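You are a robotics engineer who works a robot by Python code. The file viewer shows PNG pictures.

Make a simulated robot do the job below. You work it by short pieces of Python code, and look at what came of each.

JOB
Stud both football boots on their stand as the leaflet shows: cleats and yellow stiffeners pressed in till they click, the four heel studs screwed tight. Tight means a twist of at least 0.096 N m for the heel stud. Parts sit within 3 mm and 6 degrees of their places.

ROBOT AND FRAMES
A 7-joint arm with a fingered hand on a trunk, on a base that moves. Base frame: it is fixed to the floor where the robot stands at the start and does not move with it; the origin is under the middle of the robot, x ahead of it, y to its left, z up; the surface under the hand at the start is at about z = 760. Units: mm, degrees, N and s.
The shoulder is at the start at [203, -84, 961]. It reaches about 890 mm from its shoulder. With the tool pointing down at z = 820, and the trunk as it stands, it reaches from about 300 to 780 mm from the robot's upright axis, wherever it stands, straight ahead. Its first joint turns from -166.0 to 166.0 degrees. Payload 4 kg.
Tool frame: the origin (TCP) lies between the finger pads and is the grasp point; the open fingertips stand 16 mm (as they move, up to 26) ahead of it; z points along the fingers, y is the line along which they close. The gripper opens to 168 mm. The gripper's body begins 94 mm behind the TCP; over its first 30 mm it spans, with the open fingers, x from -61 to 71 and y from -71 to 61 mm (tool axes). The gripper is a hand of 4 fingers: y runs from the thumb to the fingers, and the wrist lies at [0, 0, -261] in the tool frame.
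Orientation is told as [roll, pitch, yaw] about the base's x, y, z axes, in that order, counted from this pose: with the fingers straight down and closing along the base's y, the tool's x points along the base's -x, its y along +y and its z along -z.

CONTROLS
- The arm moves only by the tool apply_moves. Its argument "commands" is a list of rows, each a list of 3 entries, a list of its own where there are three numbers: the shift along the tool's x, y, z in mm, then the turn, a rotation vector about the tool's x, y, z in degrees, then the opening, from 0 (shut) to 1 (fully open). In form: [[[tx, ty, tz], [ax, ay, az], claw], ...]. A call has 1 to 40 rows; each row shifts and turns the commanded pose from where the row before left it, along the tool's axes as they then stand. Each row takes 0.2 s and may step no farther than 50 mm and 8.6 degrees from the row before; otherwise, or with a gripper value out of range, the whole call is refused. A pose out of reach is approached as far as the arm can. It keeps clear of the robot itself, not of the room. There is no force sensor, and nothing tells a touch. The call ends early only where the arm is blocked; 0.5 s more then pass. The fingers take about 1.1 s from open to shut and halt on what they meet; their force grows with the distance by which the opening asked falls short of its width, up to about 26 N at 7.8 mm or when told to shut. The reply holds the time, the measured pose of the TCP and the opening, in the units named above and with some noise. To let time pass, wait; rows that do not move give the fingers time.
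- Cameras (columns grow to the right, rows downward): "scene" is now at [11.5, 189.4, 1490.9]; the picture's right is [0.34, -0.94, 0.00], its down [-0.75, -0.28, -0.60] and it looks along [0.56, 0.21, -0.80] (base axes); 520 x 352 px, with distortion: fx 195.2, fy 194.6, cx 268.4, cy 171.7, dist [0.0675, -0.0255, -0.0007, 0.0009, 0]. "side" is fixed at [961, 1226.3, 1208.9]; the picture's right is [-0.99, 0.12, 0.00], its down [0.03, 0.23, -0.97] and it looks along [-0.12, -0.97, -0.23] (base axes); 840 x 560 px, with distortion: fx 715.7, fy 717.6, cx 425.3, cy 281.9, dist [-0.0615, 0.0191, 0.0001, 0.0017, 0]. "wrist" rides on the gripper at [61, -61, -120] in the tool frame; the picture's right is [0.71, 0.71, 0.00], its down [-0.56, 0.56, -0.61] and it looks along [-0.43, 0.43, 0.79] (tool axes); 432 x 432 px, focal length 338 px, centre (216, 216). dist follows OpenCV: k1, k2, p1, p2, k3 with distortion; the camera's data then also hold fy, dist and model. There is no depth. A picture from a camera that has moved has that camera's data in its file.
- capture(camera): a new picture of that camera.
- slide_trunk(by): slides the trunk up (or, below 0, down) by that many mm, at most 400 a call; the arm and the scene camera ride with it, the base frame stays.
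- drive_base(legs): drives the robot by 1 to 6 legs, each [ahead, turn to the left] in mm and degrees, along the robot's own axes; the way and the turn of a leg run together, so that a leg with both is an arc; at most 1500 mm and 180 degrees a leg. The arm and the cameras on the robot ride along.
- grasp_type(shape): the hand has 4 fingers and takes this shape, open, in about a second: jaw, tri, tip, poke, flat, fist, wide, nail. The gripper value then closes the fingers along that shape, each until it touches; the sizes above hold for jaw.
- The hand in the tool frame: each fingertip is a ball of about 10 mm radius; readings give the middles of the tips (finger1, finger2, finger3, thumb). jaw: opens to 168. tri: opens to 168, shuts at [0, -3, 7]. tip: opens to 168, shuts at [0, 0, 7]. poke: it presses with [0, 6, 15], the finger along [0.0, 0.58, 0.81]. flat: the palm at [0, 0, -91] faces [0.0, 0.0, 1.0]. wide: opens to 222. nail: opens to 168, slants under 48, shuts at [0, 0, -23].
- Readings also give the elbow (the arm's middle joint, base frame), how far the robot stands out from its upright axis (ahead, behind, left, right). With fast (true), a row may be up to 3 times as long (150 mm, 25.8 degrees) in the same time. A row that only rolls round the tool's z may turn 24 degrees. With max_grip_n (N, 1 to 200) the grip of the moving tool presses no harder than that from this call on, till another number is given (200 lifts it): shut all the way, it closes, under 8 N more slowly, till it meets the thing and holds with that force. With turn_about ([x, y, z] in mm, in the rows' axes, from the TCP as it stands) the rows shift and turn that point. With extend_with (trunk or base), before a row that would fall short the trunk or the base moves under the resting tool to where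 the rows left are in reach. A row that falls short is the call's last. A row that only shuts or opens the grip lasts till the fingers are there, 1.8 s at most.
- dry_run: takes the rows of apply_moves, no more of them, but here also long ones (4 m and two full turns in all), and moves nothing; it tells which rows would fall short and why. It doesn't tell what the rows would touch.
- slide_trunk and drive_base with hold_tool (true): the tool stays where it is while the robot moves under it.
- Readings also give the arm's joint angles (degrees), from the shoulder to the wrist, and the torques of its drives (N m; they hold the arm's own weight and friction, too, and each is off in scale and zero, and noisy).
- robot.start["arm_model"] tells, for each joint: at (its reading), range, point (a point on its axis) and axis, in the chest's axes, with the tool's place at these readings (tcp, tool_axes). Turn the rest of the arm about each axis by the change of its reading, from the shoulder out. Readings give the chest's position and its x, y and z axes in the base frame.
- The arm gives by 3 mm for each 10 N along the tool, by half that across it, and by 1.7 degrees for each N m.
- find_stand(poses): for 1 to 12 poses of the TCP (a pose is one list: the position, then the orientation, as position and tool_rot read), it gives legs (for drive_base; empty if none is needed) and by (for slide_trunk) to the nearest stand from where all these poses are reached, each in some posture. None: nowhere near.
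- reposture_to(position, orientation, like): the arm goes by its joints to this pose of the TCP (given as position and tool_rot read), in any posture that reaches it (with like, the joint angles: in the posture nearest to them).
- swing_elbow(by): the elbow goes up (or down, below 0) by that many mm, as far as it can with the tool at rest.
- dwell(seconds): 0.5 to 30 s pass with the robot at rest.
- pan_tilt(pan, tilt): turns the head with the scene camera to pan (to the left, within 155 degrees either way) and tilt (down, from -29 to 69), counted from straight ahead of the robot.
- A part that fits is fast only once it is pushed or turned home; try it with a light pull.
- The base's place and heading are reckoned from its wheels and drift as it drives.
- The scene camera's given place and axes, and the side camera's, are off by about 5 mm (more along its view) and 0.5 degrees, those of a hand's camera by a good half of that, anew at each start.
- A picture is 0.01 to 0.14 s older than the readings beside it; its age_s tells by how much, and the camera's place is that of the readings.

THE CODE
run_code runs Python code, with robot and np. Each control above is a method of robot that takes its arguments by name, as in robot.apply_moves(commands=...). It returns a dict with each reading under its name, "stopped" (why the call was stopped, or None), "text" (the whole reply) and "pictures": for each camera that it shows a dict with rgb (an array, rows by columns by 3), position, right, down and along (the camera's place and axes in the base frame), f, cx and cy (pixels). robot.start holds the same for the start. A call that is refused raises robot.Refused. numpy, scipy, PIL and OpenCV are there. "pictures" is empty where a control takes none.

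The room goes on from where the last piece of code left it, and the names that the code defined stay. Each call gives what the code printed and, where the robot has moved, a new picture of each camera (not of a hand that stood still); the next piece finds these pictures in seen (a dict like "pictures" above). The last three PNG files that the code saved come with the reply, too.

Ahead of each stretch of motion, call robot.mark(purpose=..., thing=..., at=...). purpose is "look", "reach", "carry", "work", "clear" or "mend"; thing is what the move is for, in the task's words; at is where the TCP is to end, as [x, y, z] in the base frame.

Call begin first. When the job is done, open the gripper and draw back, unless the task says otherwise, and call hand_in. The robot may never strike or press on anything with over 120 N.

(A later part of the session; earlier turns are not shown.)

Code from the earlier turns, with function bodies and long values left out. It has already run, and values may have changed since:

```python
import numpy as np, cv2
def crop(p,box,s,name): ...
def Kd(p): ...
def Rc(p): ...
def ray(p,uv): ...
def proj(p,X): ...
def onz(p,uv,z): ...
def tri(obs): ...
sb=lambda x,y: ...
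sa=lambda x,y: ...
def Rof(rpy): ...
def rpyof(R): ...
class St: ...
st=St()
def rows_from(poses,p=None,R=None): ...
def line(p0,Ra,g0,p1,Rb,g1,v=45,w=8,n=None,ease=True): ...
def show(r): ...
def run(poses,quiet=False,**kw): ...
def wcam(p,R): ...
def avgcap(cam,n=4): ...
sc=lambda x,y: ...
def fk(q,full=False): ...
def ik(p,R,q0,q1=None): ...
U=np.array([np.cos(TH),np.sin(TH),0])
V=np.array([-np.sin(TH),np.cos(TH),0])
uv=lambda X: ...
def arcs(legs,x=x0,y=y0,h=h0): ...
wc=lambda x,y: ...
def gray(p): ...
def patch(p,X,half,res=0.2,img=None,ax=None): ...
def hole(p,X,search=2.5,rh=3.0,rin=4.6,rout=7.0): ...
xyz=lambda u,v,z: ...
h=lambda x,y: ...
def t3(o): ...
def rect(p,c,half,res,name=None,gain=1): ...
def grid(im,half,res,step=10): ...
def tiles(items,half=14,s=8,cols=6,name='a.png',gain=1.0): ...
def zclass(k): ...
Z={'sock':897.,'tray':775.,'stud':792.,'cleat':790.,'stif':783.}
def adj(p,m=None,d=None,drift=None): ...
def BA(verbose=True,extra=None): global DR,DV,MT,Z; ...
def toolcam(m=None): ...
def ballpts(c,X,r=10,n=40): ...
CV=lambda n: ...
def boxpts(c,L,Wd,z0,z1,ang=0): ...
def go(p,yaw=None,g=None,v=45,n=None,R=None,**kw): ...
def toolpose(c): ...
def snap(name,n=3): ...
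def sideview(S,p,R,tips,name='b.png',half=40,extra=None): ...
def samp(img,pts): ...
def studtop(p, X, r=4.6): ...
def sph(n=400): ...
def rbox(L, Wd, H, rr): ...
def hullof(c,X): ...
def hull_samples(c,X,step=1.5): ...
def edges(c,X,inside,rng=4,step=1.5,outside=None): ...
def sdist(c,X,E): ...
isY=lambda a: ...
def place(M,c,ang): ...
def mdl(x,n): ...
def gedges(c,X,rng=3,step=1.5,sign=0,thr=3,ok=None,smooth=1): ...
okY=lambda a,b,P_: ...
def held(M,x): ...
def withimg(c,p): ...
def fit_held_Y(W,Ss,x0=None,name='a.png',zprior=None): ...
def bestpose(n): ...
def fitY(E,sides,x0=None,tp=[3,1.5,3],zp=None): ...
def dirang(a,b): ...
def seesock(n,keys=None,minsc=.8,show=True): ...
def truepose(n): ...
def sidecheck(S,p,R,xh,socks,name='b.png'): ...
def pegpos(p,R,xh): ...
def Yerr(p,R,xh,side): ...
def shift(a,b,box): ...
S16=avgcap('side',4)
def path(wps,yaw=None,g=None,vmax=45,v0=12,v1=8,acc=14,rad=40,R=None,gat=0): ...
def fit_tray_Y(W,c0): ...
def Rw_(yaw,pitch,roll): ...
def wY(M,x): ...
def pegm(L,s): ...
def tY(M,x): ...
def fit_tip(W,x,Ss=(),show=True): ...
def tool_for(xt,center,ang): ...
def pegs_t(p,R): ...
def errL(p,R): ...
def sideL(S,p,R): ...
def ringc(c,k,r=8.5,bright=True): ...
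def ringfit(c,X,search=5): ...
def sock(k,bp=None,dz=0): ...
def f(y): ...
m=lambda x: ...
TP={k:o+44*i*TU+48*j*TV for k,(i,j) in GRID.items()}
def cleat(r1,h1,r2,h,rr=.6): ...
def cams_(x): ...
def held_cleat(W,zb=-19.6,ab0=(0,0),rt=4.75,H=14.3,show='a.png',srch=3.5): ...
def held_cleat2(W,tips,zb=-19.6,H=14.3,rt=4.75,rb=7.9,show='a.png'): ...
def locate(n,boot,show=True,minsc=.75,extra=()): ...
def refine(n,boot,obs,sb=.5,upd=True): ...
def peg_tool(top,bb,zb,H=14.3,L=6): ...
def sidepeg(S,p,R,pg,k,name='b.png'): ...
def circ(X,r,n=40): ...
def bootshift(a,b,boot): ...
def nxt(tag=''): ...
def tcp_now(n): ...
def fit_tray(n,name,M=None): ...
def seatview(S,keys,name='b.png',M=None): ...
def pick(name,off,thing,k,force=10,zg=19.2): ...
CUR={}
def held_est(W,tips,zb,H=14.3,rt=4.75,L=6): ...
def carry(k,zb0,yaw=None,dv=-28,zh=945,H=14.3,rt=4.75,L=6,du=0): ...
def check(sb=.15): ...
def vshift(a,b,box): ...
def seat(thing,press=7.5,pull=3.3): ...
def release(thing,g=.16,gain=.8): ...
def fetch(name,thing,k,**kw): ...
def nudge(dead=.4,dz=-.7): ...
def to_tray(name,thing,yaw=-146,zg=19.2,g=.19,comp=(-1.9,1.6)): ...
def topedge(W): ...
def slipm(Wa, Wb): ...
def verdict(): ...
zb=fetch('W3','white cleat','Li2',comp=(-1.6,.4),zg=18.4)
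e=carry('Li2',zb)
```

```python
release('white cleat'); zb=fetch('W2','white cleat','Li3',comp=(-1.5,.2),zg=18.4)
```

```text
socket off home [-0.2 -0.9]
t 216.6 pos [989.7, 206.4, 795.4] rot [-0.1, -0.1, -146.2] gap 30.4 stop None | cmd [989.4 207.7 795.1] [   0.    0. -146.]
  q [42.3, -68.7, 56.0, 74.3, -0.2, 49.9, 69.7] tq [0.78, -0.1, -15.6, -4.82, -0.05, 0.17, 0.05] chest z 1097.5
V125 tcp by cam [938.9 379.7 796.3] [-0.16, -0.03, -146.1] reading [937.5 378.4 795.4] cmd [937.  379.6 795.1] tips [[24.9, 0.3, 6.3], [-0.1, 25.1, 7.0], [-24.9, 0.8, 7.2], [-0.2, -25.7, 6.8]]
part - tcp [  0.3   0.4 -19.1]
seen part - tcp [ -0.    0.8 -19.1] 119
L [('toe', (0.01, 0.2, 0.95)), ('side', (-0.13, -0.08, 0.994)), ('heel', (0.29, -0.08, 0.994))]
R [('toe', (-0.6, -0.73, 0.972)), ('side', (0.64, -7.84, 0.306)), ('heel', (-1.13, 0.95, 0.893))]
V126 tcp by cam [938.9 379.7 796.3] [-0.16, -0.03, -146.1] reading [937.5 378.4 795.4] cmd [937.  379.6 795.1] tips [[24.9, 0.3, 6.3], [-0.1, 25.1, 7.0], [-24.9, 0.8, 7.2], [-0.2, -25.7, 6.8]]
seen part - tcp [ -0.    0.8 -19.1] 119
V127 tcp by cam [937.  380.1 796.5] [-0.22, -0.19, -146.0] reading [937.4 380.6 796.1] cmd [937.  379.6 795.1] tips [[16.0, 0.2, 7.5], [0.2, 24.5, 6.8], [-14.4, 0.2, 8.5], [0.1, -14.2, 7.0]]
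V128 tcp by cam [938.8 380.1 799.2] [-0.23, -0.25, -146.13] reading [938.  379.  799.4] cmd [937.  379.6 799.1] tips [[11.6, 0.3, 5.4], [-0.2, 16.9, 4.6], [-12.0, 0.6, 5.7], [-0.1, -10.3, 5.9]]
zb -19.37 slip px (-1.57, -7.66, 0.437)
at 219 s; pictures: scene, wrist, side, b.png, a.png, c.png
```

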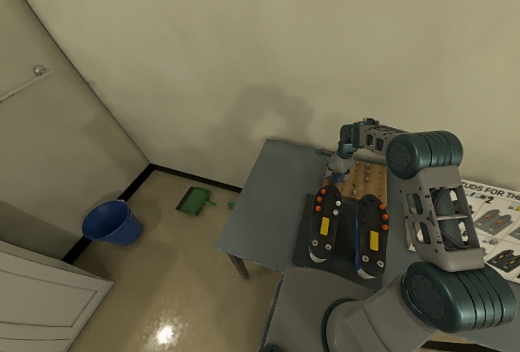

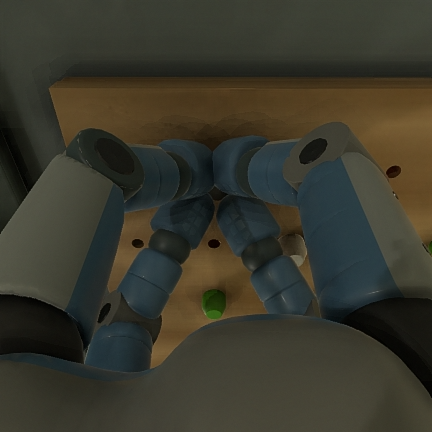

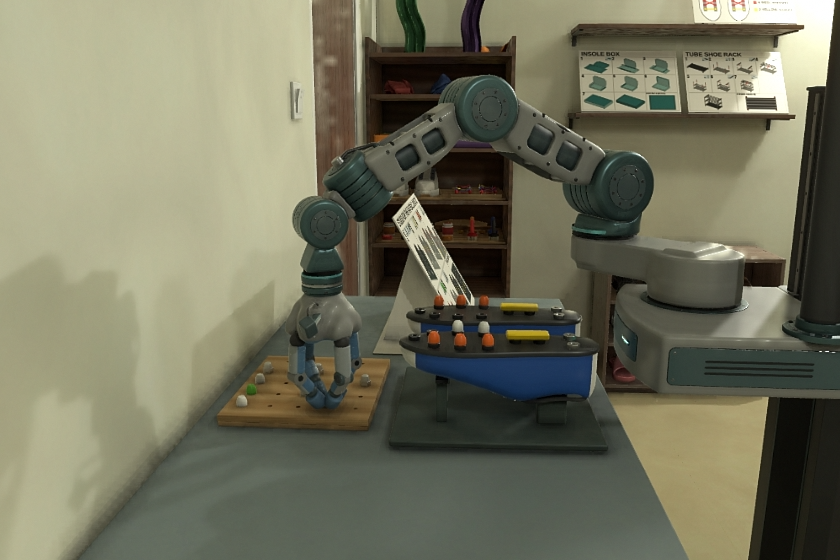

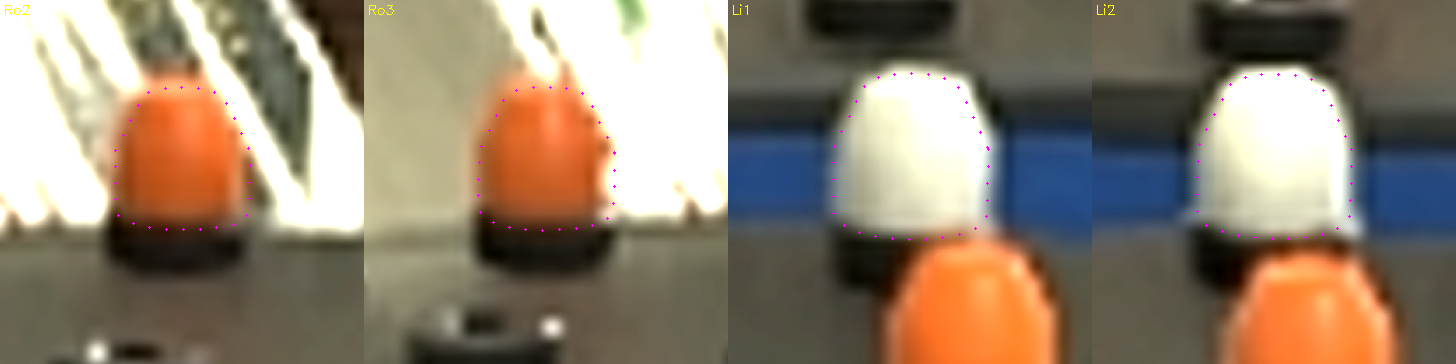

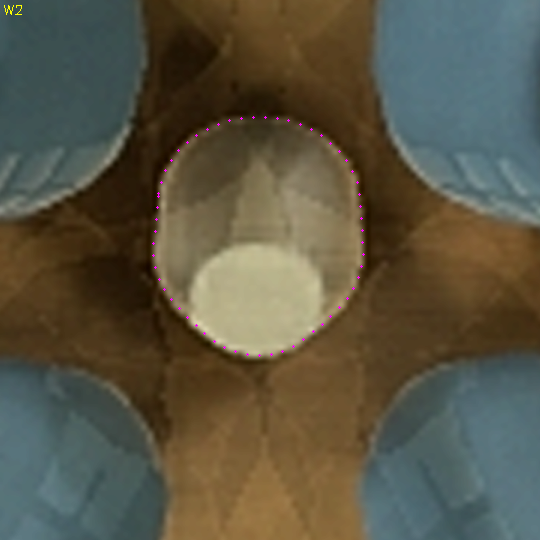

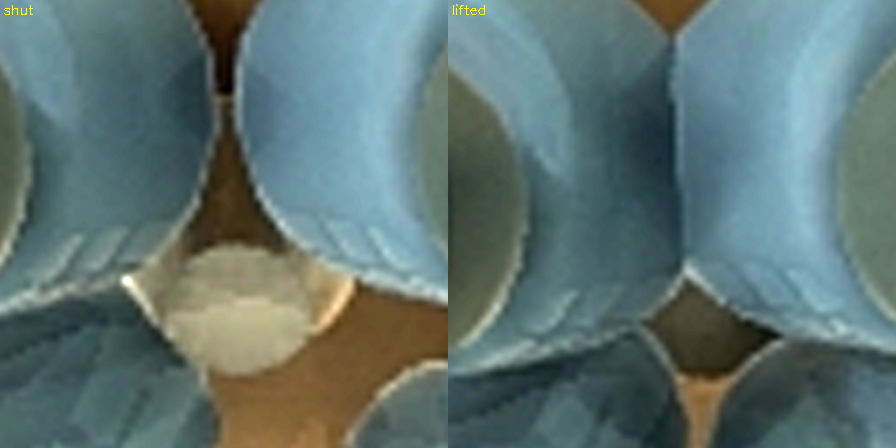

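```python
def tipr(r): return np.linalg.norm(np.array(r['fingertips'])[:,:2],axis=1)
def pick(name,off,thing,k,force=10,zg=18.6,lim=17.5):
    d=off*[1,1,0];L=np.linalg.norm(d);dz=zg+off[2]
    if L>1.3 or abs(dz)>1.2:
        run([(st.p+d*max(L-.7,0)/max(L,1e-6)+[0,0,np.clip(dz,-2,2)*.7],st.R,st.g)],quiet=True)
        n0=nxt();snap(n0,2);off=fit_tray(n0,name,M=HM if name[0]=='H' else None)
    r=run([(st.p.copy(),st.R,0)]*3,max_grip_n=force,quiet=True)
    for i in range(3):
        if tipr(r).max()<lim: break
        print('waiting for a finger',tipr(r).round(1));r=run([(st.p.copy(),st.R,0)]*3,quiet=True)
    n1=nxt();Wa=snap(n1);p,R=tcp_now(n1)
    if tipr(r).max()>=lim: print('NOT CLOSED');return None
    zb=(off[2]+Z['tray']-p[2])/2
    robot.mark(purpose='carry',thing=thing,at=(sock(k)+[0,0,21]).tolist())
    p0=st.p.copy();r=run([(p0+[0,0,d],st.R,0) for d in (1.5,3,4)],quiet=True);Wb=snap(nxt())
    print('zb',round(zb,2),'slip px',shift(Wa,Wb,(200,172,225,198)),slipm(Wa,Wb))
    g=float(np.clip(110/np.percentile(Wb['rgb'][165:195,200:225].max(2),60),1.0,3.5))
    tiles([(w,np.array([212,178]),s,[]) for w,s in ((Wa,'shut'),(Wb,'lifted'))],half=32,s=7,cols=2,gain=g,name='c.png')
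    return zb
robot.mark(purpose='mend',thing='white cleat',at=(TP['W2']+[0,0,18.4]).tolist())
p0=st.p.copy()
run([(p0,st.R,.19),(p0+[0,0,-2.5],st.R,.19),(p0+[0,0,-4.6],st.R,.19)],quiet=True)
n=nxt();snap(n);off=fit_tray(n,'W2')
```

```text
V129 tcp by cam [938.6 380.1 795.3] [-0.16, -0.08, -146.12] reading [939.2 379.7 796. ] cmd [937.  379.6 794.5] tips [[25.2, -0.2, 7.1], [0.1, 27.1, 7.6], [-24.9, 0.0, 8.0], [-0.7, -26.0, 6.0]]
seen part - tcp [  1.4  -1.5 -19. ] 118
at 220 s; pictures: scene, wrist, side, a.png
```

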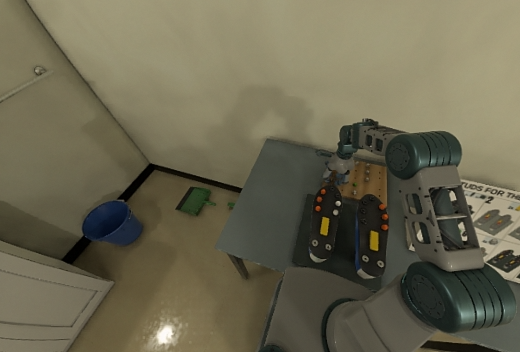

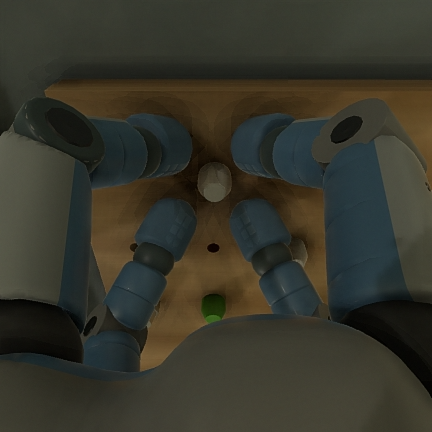

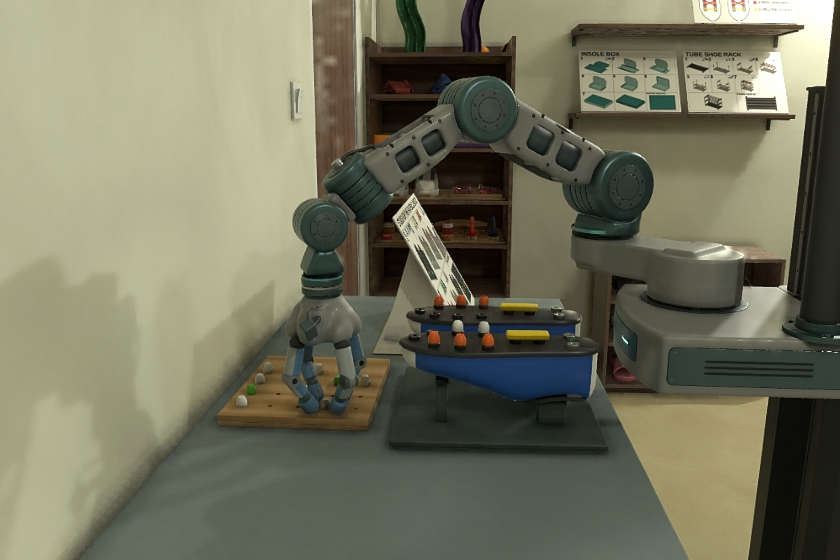

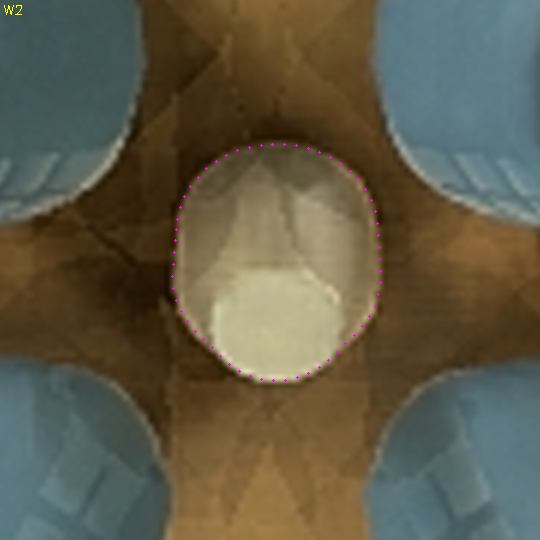

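```python
S=avgcap('side',4)
print('tray shift px',shift(S16,S,(215,405,260,432)),shift(S16,S,(355,412,385,435)))
print('seen',uv(tcp_now(n)[0]+off),'TP',uv(TP['W2']))
zb=pick('W2',off,'white cleat','Li3')
```

```text
tray shift px (-0.47, -0.21, 0.968) (-0.82, 0.45, 0.952)
seen [940.2 378.4 776.7] TP [938.5 379.4 776.7]
V130 tcp by cam [938.6 379.9 795.2] [-0.14, -0.05, -146.07] reading [939.3 379.6 795.9] cmd [937.9 378.7 794.2] tips [[25.2, -0.2, 7.1], [-0.3, 24.8, 6.8], [-24.9, 0.0, 8.0], [-0.7, -26.0, 6.0]]
seen part - tcp [  1.3  -1.5 -18.9] 118
V131 tcp by cam [939.5 377.8 796. ] [-0.19, -0.15, -146.13] reading [939.1 378.1 796.3] cmd [937.9 378.7 794.2] tips [[13.7, 0.6, 7.4], [-0.6, 13.7, 6.4], [-14.3, 0.0, 6.7], [0.2, -15.4, 5.5]]
V132 tcp by cam [938.4 377.7 798.7] [-0.17, -0.06, -146.08] reading [936.8 379.1 798.3] cmd [937.9 378.7 798.2] tips [[14.7, 0.0, 6.2], [0.4, 14.6, 6.3], [-13.1, 0.3, 5.5], [-0.1, -13.9, 6.5]]
zb -19.16 slip px (0.0, 0.37, 0.971) (np.float64(0.4), np.float64(0.95))
at 223 s; pictures: scene, wrist, side, a.png, c.png
```

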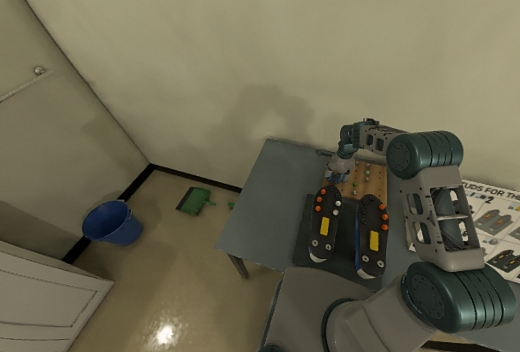

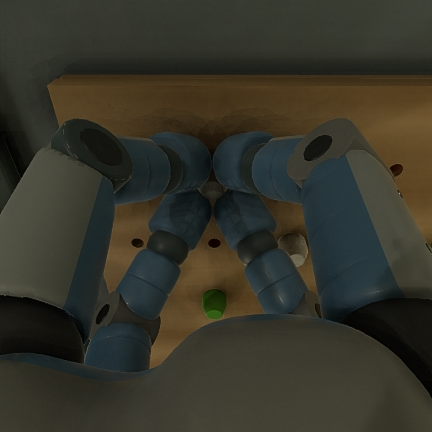

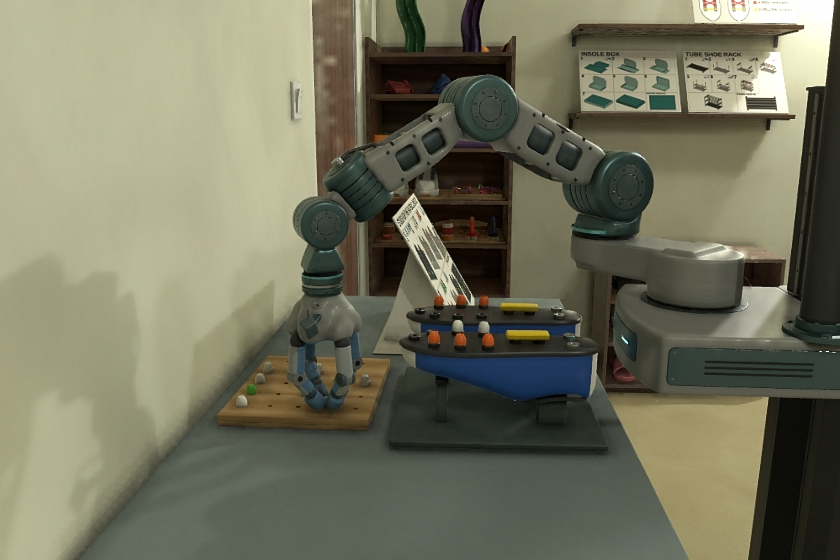

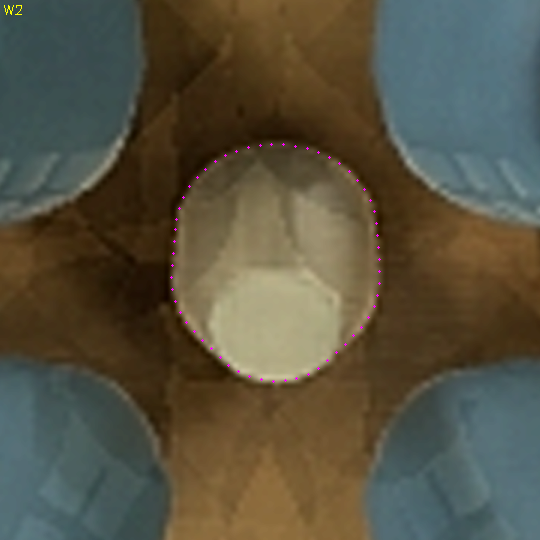

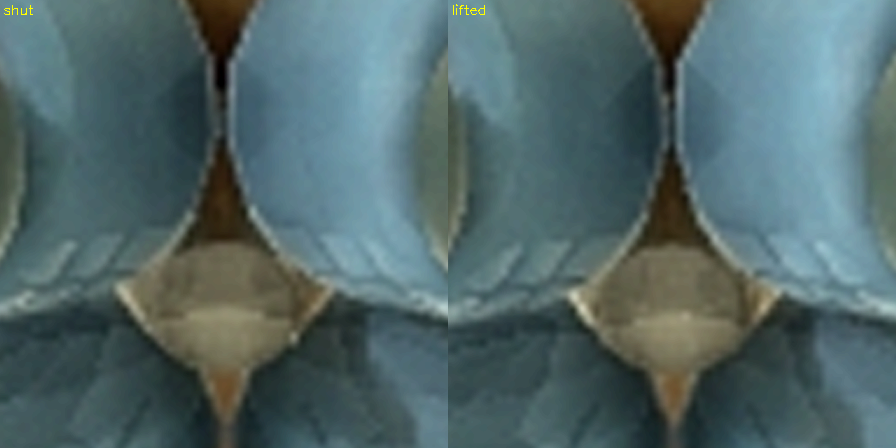

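```python
for k_ in TP: TP[k_]=TP[k_]+.7*U-.5*V
e=carry('Li3',zb)
print(e)
```

```text
t 225.7 pos [830.3, 199.6, 946.6] rot [-0.1, -0.1, -146.2] gap 12.3 stop None | cmd [828.2 200.4 945. ] [   0.    0. -146.]
  q [63.6, -96.2, 20.5, 102.9, -0.1, 56.7, 76.1] tq [-0.18, 0.62, -11.52, -6.67, -0.11, 0.07, 0.0] chest z 1102.3
V133 tcp by cam [783.1 343.8 946.3] [-0.06, -0.18, -146.21] reading [781.8 343.5 946.6] cmd [779.6 343.9 945. ] tips [[13.6, -0.4, 7.1], [0.4, 14.6, 6.3], [-13.1, 0.3, 5.5], [-0.1, -13.9, 6.5]]
   Lg 0.9 [257.7  42.7] off [-0.12, -0.66]
   Li3 0.92 [205.1  93.9] off [0.37, -0.44]
 true tcp [782.7 344.  946.7] boot [-0.13, -0.74, 0.0, -0.2, 0.0, 0.03]
fingers [0.42, -0.07] top -0.08 0.43 base b 2.48
peg err [  2.8 -27.3  24. ]
t 227.2 pos [833.7, 227.0, 924.6] rot [-0.1, -0.2, -146.2] gap 12.3 stop None | cmd [831.7 227.1 925.3] [   0.    0. -146.]
  q [60.9, -97.1, 23.6, 103.0, -0.2, 53.6, 79.6] tq [-0.17, 0.44, -11.85, -6.43, -0.1, -0.06, 0.07] chest z 1102.3
V134 tcp by cam [781.2 370.1 925.1] [-0.06, -0.17, -146.12] reading [780.3 371.  924.6] cmd [778.3 370.8 925.3] tips [[13.6, -0.4, 7.1], [0.4, 14.6, 6.3], [-13.1, 0.3, 5.5], [-0.1, -13.9, 6.5]]
   Lg 0.76 [263.9 114. ] off [0.42, 0.98]
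 true tcp [780.8 369.5 925.2] boot [-0.13, -0.66, 0.0, -0.16, 0.0, 0.03]
peg err [ 0.8 -1.9  2.5]
[ 0.5 -2.   2.5]
at 227 s; pictures: scene, wrist, side, a.png, b.png
```

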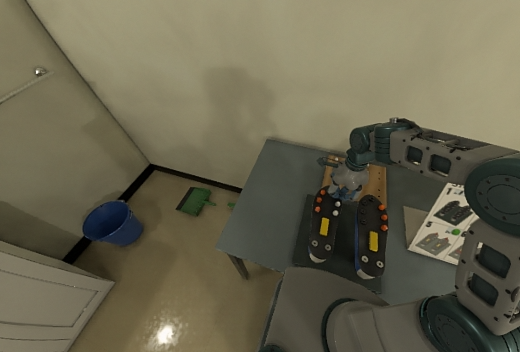

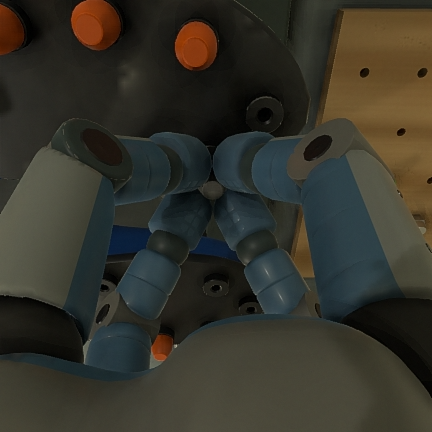

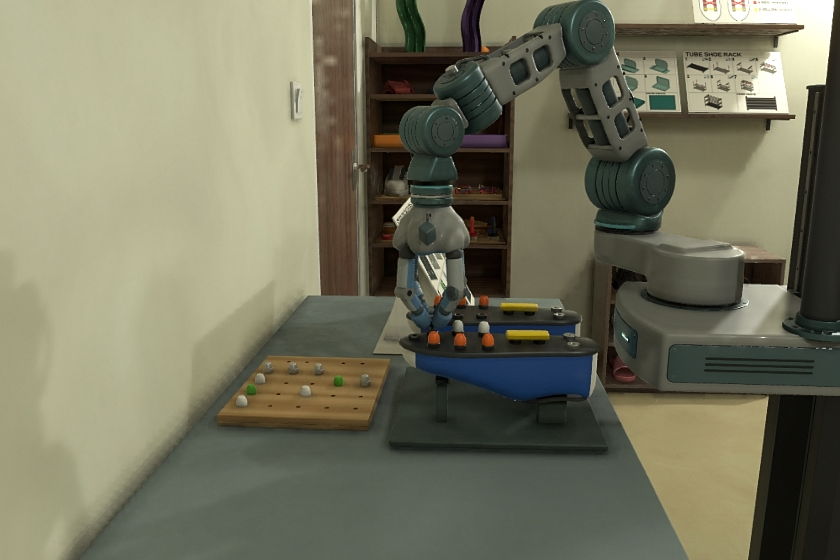

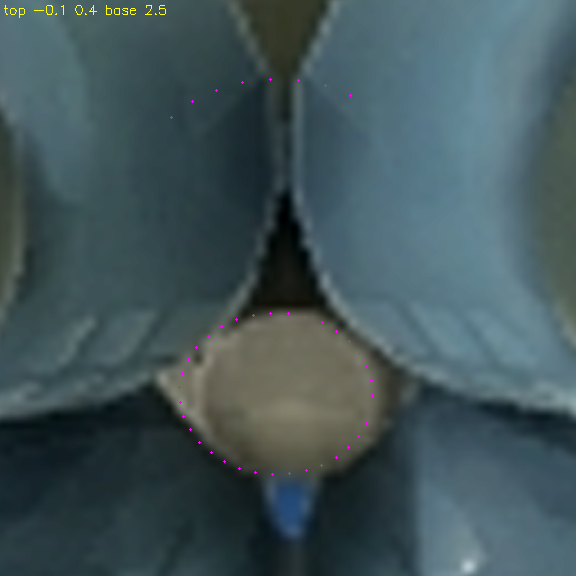

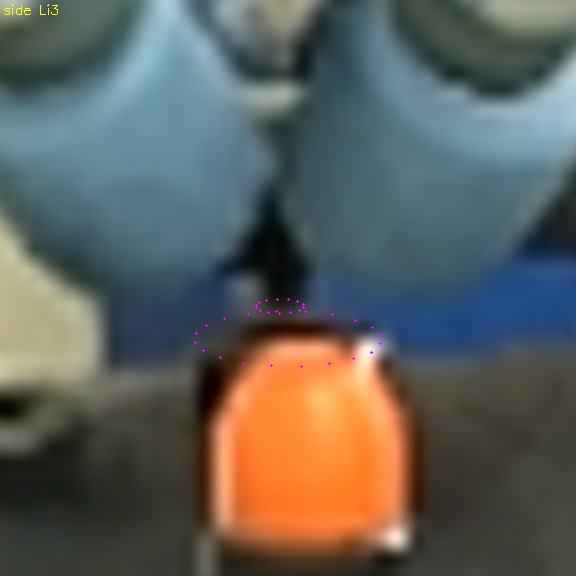

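```python
def seat(thing,press=7.5,pull=3.3):
    k,pg,e=CUR['k'],CUR['pg'],CUR['e'];zs=sock(k,dz=1.2)[2]-CUR['zb'];CUR['zs']=zs;S0_=CUR['S']
    d=-e*[1,1,0];L=np.linalg.norm(d);p1=st.p+d*(max(L-.3,0)/max(L,1e-6));z0=st.p[2];zt=zs+.6
    zz=list(np.linspace(z0,zt,5)[1:])
    if L>1.3 and e[2]<4.5: zz=[z0-.3]+zz
    r=run([(np.r_[p1[:2],z],st.R,0) for z in zz],quiet=True)
    n=nxt();Wi=snap(n,2);Si=avgcap('side',3);p,R=tcp_now(n);depth=zs+6-p[2];print('peg in by',round(depth,1))
    if depth<2.6: print('NOT IN');sidepeg(Si,p,R,pg,k);return False
    robot.mark(purpose='work',thing=thing,at=[p1[0],p1[1],zs-press])
    r=run([(np.r_[p1[:2],z],st.R,0) for z in (zs-2,zs-4.5,zs-press+.8,zs-press)]);n=nxt();Wp=snap(n,2);Sp=avgcap('side',3);p,R=tcp_now(n);print('pressed to',round(p[2]-zs,1))
    r=run([(np.r_[p1[:2],z],st.R,0) for z in (zs-3,zs+.5,zs+pull)]);n=nxt();Wu=snap(n,2);Su=avgcap('side',3);p,R=tcp_now(n);print('pulled to',round(p[2]-zs,1))
    CUR.update(Si=Si,Sp=Sp,Su=Su,Wi=Wi,Wp=Wp,Wu=Wu);verdict();return True
CUR['e']=1.0*U-1.8*V+[0,0,2.5]
seat('white cleat')
```

```text
V135 tcp by cam [779.3 371.4 918.2] [-0.11, -0.21, -146.15] reading [778.8 371.4 917.6] cmd [777.5 372.3 917.3] tips [[13.6, -0.4, 7.1], [0.4, 14.6, 6.3], [-13.1, 0.3, 5.5], [-0.1, -13.9, 6.5]]
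peg in by 4.8
t 229.7 pos [831.7, 226.5, 916.9] rot [-0.1, -0.1, -146.3] gap 12.4 stop None | cmd [831.1 228.8 909.2] [   0.    0. -146.]
  q [60.7, -97.1, 24.7, 103.6, -0.2, 51.8, 79.8] tq [-0.73, -1.02, -6.81, -2.99, -0.53, -0.83, 0.09] chest z 1102.0
V136 tcp by cam [778.9 370.8 916.2] [-0.12, -0.01, -146.25] reading [778.4 370.2 916.9] cmd [777.5 372.3 909.2] tips [[13.6, -0.4, 7.1], [0.4, 14.6, 6.3], [-13.1, 0.3, 5.5], [-0.1, -13.9, 6.5]]
pressed to -0.1
t 230.8 pos [832.5, 228.9, 919.4] rot [-0.2, -0.1, -146.1] gap 11.6 stop None | cmd [831.1 228.8 920. ] [   0.    0. -146.]
  q [60.4, -97.0, 24.0, 103.6, -0.2, 52.6, 80.0] tq [-0.1, 0.78, -12.59, -6.8, 0.05, -0.11, 0.06] chest z 1101.9
V137 tcp by cam [779.1 372.5 919.7] [-0.15, -0.2, -146.07] reading [778.8 372.7 919.4] cmd [777.5 372.3 920. ] tips [[13.6, -0.4, 7.1], [0.4, 14.6, 6.3], [-13.1, 0.3, 5.5], [-0.6, -15.0, 5.6]]
pulled to 2.8
boot under press [('toe', (-0.19, -0.33, 0.978)), ('side', (0.13, -0.54, 0.998)), ('heel', (-0.06, -1.14, 0.988))]
boot under pull  [('toe', (0.03, -0.41, 0.99)), ('side', (0.04, -0.22, 0.999)), ('heel', (0.16, 0.29, 0.995))]
near edge (0.2, 0.998) cleat in hand (-1.57, -1.9, 0.893)
cleat vs free hold (px, - = drawn out): in (np.float64(0.1), np.float64(0.99)) press (np.float64(2.4), np.float64(0.96)) pull (np.float64(-0.9), np.float64(0.97))
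at 231 s; pictures: scene, wrist, side, b.png, c.png
```

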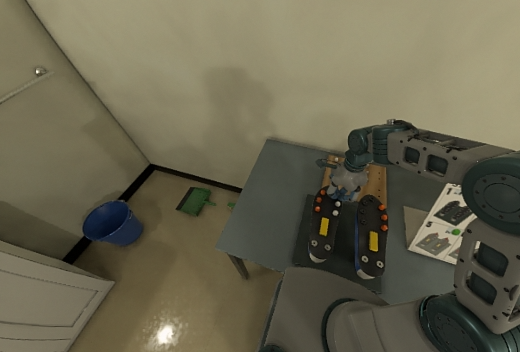

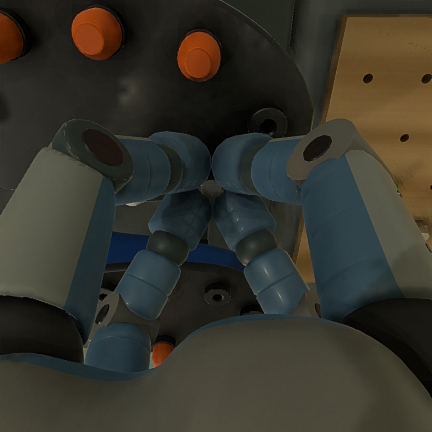

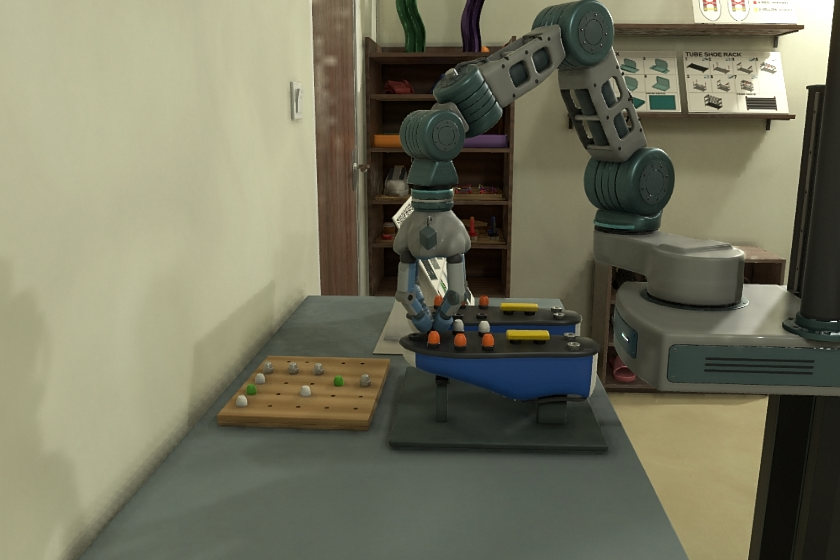

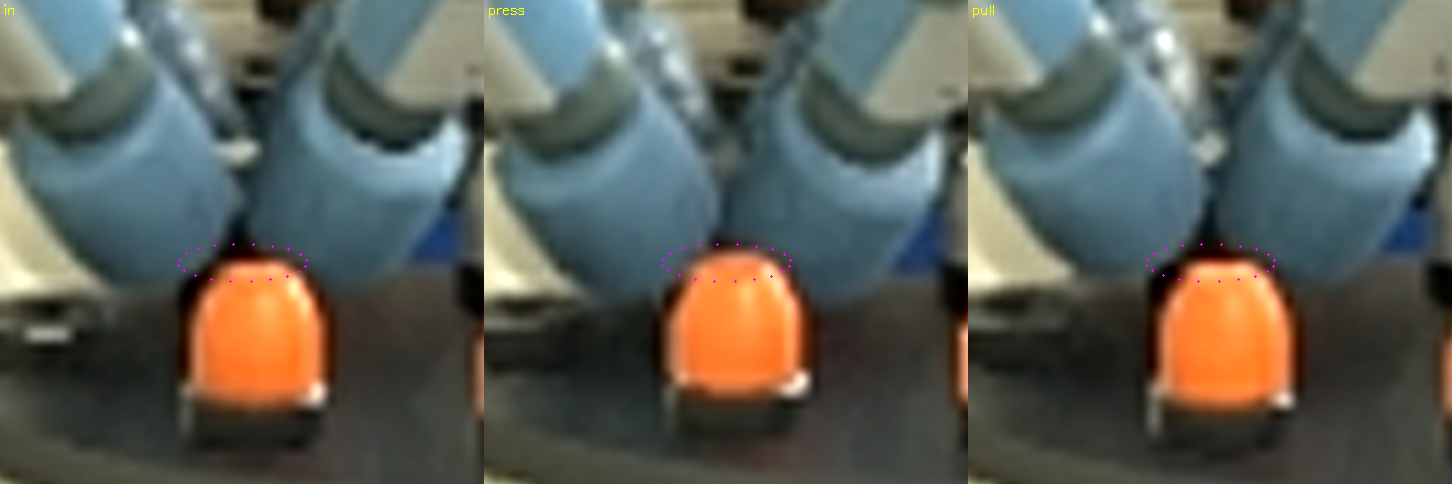

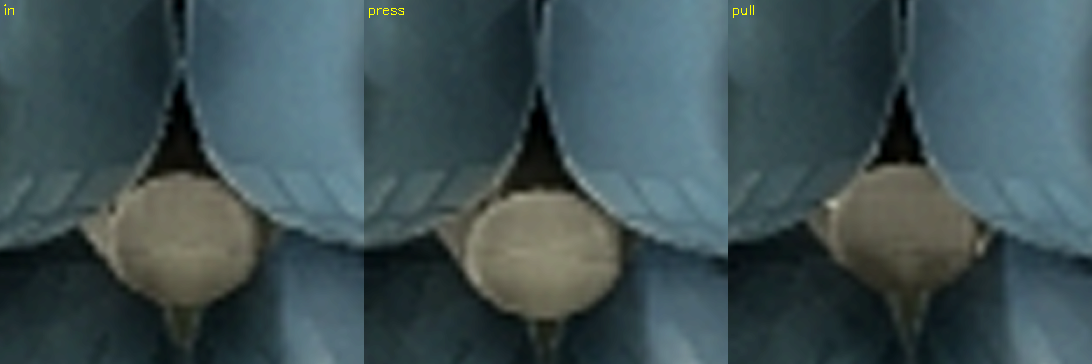

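```python
release('white cleat'); zb=fetch('W4','white cleat','Ri1',comp=(-1.3,.2),zg=18.2)
```

```text
socket off home [-1.2  0.4]
t 235.9 pos [1027.0, 149.5, 796.2] rot [0.0, 0.0, -146.2] gap 32.0 stop None | cmd [1024.1  151.5  794.9] [   0.    0. -146.]
  q [39.8, -58.5, 60.5, 65.6, 0.1, 53.9, 62.0] tq [0.48, -0.27, -15.71, -4.79, -0.03, 0.0, 0.04] chest z 1098.8
V138 tcp by cam [983.2 329.4 795.5] [0.02, -0.09, -146.22] reading [984.3 329.  796.2] cmd [981.1 330.4 794.9] tips [[25.3, -0.2, 6.3], [-0.2, 25.1, 6.5], [-24.4, -0.6, 6.4], [-0.2, -26.0, 6.5]]
part - tcp [ -1.4   1.  -19.2]
seen part - tcp [ -2.    1.  -19.2] 119
L [('toe', (-0.05, 0.01, 0.955)), ('side', (-0.15, -0.25, 0.992)), ('heel', (0.29, -0.08, 0.994))]
R [('toe', (-1.26, -0.85, 0.931)), ('side', None), ('heel', (-1.17, 1.13, 0.864))]
V139 tcp by cam [983.7 330.1 795.5] [0.04, 0.16, -146.05] reading [983.1 329.8 794.5] cmd [979.7 331.1 794.5] tips [[25.3, -0.2, 6.3], [-0.1, 25.6, 6.9], [-24.8, 0.0, 6.4], [-0.2, -24.6, 6.1]]
seen part - tcp [ -0.7   1.  -18.3] 119
V140 tcp by cam [982.7 331.1 797.2] [-0.06, 0.1, -146.07] reading [983.2 330.3 796.4] cmd [979.7 331.1 794.5] tips [[15.2, -0.2, 7.6], [0.0, 16.2, 7.9], [-15.1, 0.4, 7.8], [0.2, -13.5, 8.3]]
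V141 tcp by cam [980.3 329.5 797.9] [-0.12, -0.21, -146.16] reading [980.6 330.5 797.6] cmd [979.7 331.1 798.5] tips [[15.6, -0.4, 5.8], [0.1, 14.8, 5.7], [-14.1, 0.1, 5.4], [-0.6, -14.8, 6.4]]
zb -19.22 slip px (-0.72, 1.73, 0.712) (np.float64(0.6), np.float64(0.8))
at 239 s; pictures: scene, wrist, side, b.png, a.png, c.png
```

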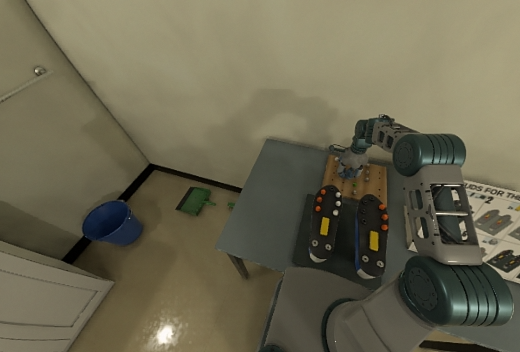

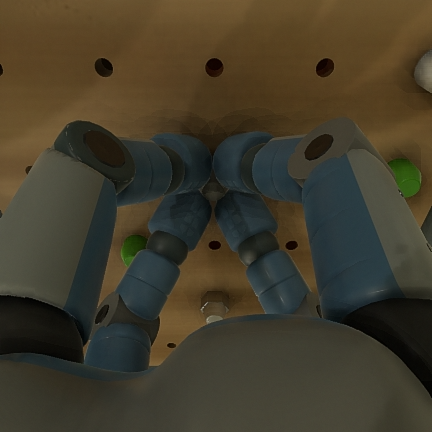

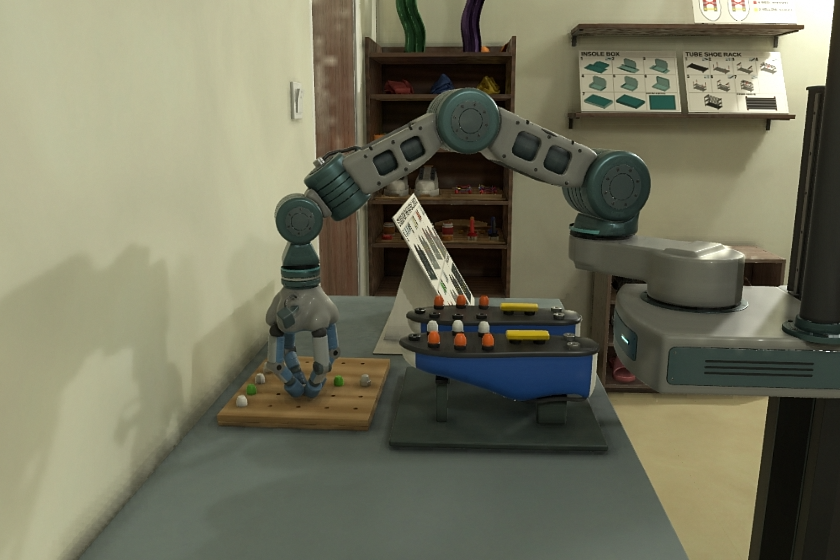

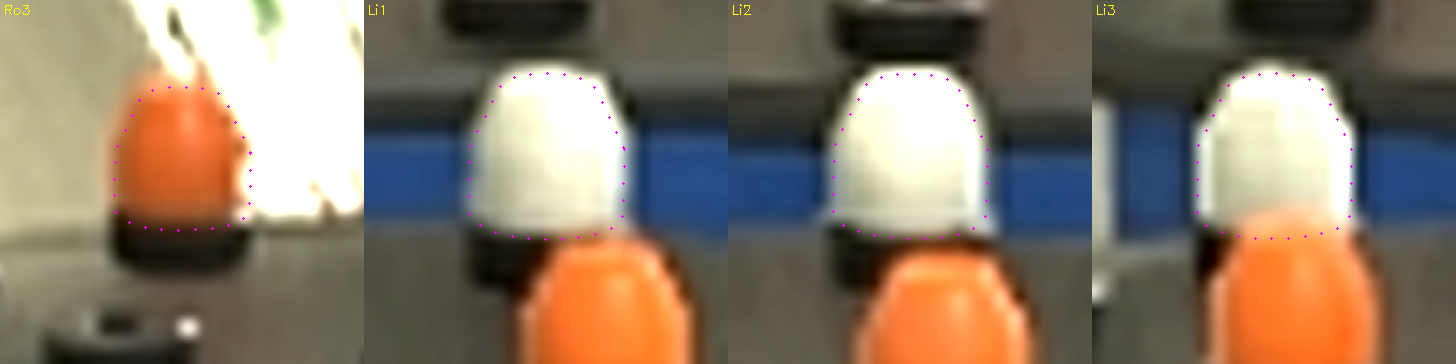

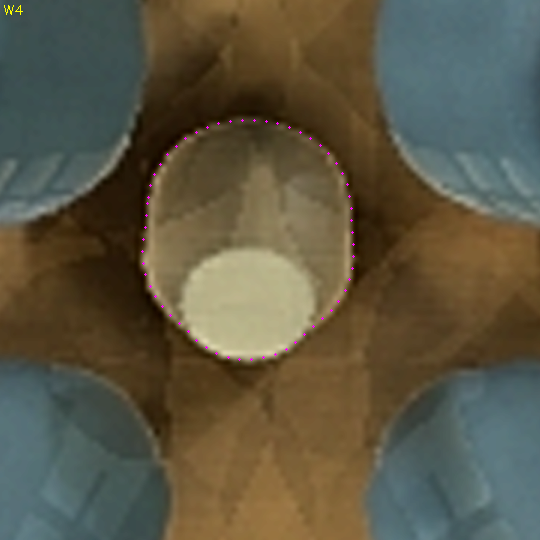

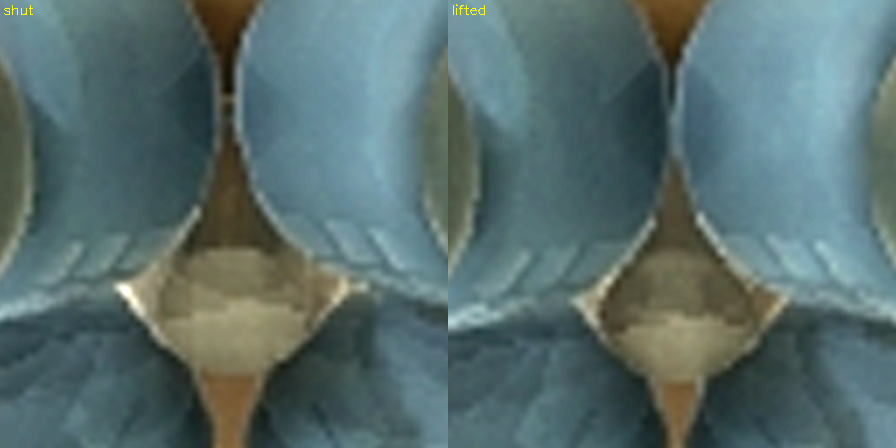

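```python
e=carry('Ri1',zb,zh=947)
print(e)
```

```text
t 241.7 pos [739.9, 121.7, 951.2] rot [-0.1, -0.1, -146.1] gap 11.9 stop None | cmd [737.5 123.3 947. ] [   0.    0. -146.]
  q [77.5, -100.8, 6.9, 120.6, -0.1, 52.7, 66.7] tq [0.36, 0.31, -9.14, -5.71, -0.13, 0.07, 0.02] chest z 1099.6
V142 tcp by cam [706.6 252.4 949.6] [-0.14, -0.13, -146.11] reading [706.7 250.8 951.2] cmd [704. 252. 947.] tips [[15.6, -0.4, 5.8], [0.1, 14.8, 5.7], [-14.1, 0.1, 5.4], [-0.6, -14.8, 6.4]]
   Rg 0.84 [389.6 137.4] off [-0.3, -1.86]
   Ri1 0.9 [207.9  94.1] off [0.68, -1.05]
   Ri2 0.91 [283.2  86.5] off [0.42, -1.45]
   Ri3 0.87 [354.8  95.1] off [0.15, -1.87]
 true tcp [706.4 252.6 950.5] boot [0.03, -1.93, 0.0, -0.79, 0.0, 0.01]
fingers [0.53, 0.53] top 0.73 0.23 base b 1.53
peg err [  2.3 -26.2  28. ]
t 243.2 pos [742.0, 149.6, 926.3] rot [-0.1, -0.2, -146.1] gap 11.9 stop None | cmd [741.1 149.2 924.3] [   0.    0. -146.]
  q [74.8, -103.0, 10.3, 122.2, -0.1, 47.8, 71.6] tq [0.58, 0.03, -9.37, -5.64, -0.05, -0.08, 0.06] chest z 1099.6
V143 tcp by cam [704.7 277.8 923.9] [-0.12, -0.16, -146.11] reading [703.8 278.6 926.3] cmd [702.9 278.1 924.3] tips [[14.3, -0.1, 6.6], [0.1, 14.8, 5.7], [-14.1, 0.1, 5.4], [-0.6, -14.8, 6.4]]
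 true tcp [704.2 278.2 925.1] boot [0.03, -1.93, 0.0, -0.79, 0.0, 0.01]
peg err [ 0.  -0.6  2.6]
[-0.1 -0.6  2.6]
at 243 s; pictures: scene, wrist, side, a.png, b.png
```

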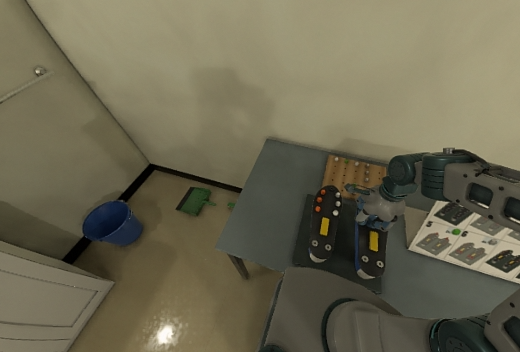

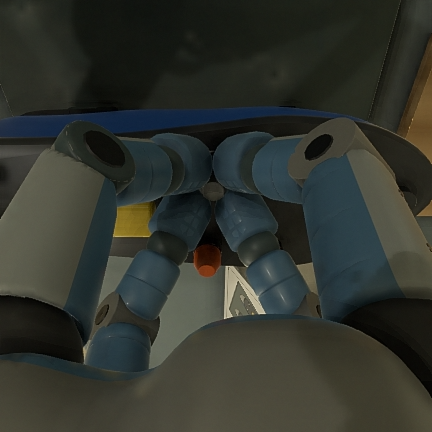

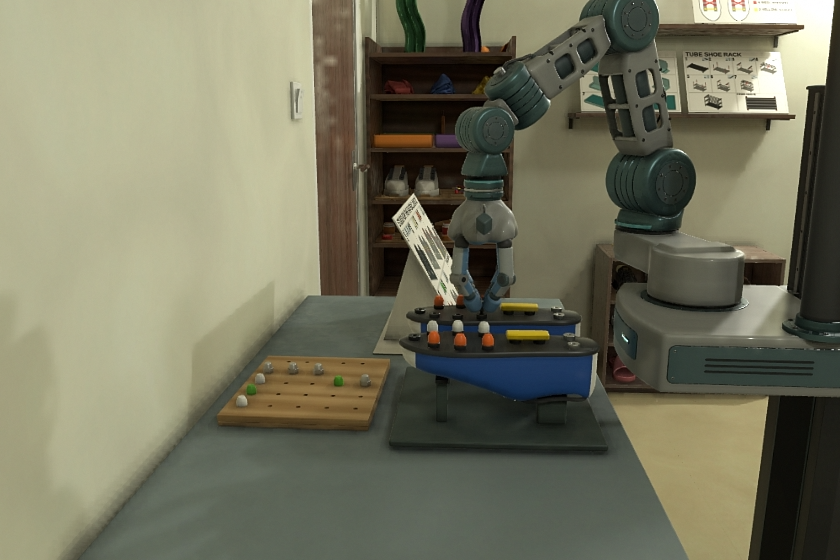

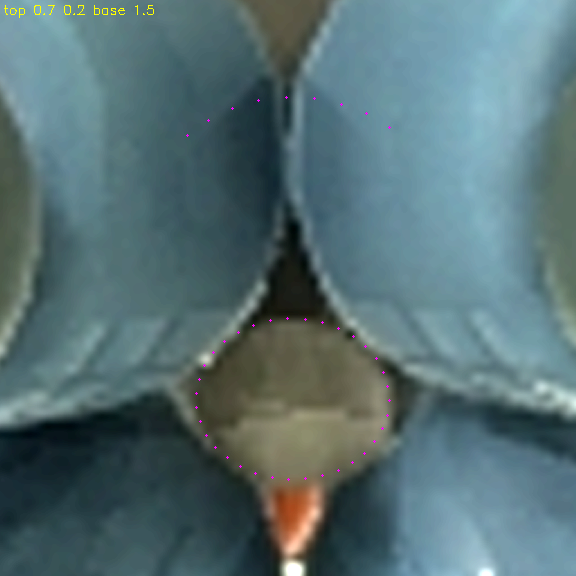

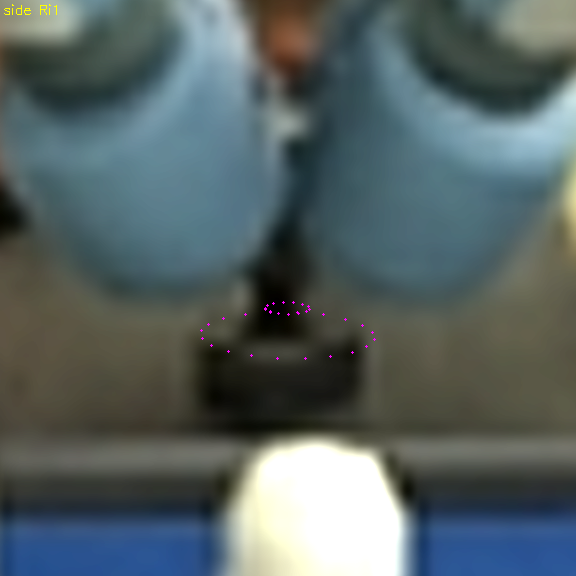

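```python
seat('white cleat')
```

```text
V144 tcp by cam [704.2 278.1 918.9] [-0.14, -0.06, -146.16] reading [704.  278.7 918.1] cmd [702.9 278.3 917.1] tips [[14.3, -0.1, 6.6], [0.1, 14.8, 5.7], [-14.1, 0.1, 5.4], [0.0, -13.7, 5.5]]
peg in by 4.0
t 245.3 pos [743.2, 149.0, 915.6] rot [-0.2, 0.1, -146.1] gap 14.5 stop None | cmd [741.1 149.4 909. ] [   0.    0. -146.]
  q [74.7, -102.8, 11.5, 122.8, -0.2, 45.8, 71.5] tq [0.24, 1.2, -3.49, -1.7, 0.64, -0.37, 0.07] chest z 1100.2
V145 tcp by cam [703.7 278.6 916. ] [-0.03, 0.1, -146.07] reading [705.1 278.3 915.6] cmd [702.9 278.3 909. ] tips [[14.3, -0.1, 6.6], [0.1, 14.8, 5.7], [-14.1, 0.1, 5.4], [0.0, -13.7, 5.5]]
pressed to -0.7
t 246.2 pos [742.2, 149.2, 920.0] rot [-0.2, -0.3, -146.2] gap 14.0 stop None | cmd [741.1 149.4 919.8] [   0.    0. -146.]
  q [74.5, -102.6, 10.7, 122.7, -0.1, 46.9, 71.5] tq [-0.02, 0.36, -9.52, -6.2, -0.06, 0.05, 0.06] chest z 1100.3
V146 tcp by cam [704.5 277.1 920.2] [-0.25, -0.25, -146.16] reading [704.  278.3 920. ] cmd [702.9 278.3 919.8] tips [[14.3, -0.1, 6.6], [-0.3, 13.9, 6.4], [-14.1, 0.1, 5.4], [0.0, -13.0, 5.2]]
pulled to 3.6
boot under press [('toe', (-0.01, 0.05, 0.996)), ('side', (0.06, 0.53, 0.995)), ('heel', (-0.02, -0.01, 0.995))]
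boot under pull  [('toe', (0.21, -0.52, 0.984)), ('side', (0.04, 0.17, 0.992)), ('heel', (-0.06, -0.7, 0.992))]
near edge (-0.7, 0.978) cleat in hand (-1.17, -1.58, 0.566)
cleat vs free hold (px, - = drawn out): in (np.float64(0.6), np.float64(0.96)) press (np.float64(1.7), np.float64(0.98)) pull (np.float64(-0.7), np.float64(0.95))
at 246 s; pictures: scene, wrist, side, b.png, c.png
```

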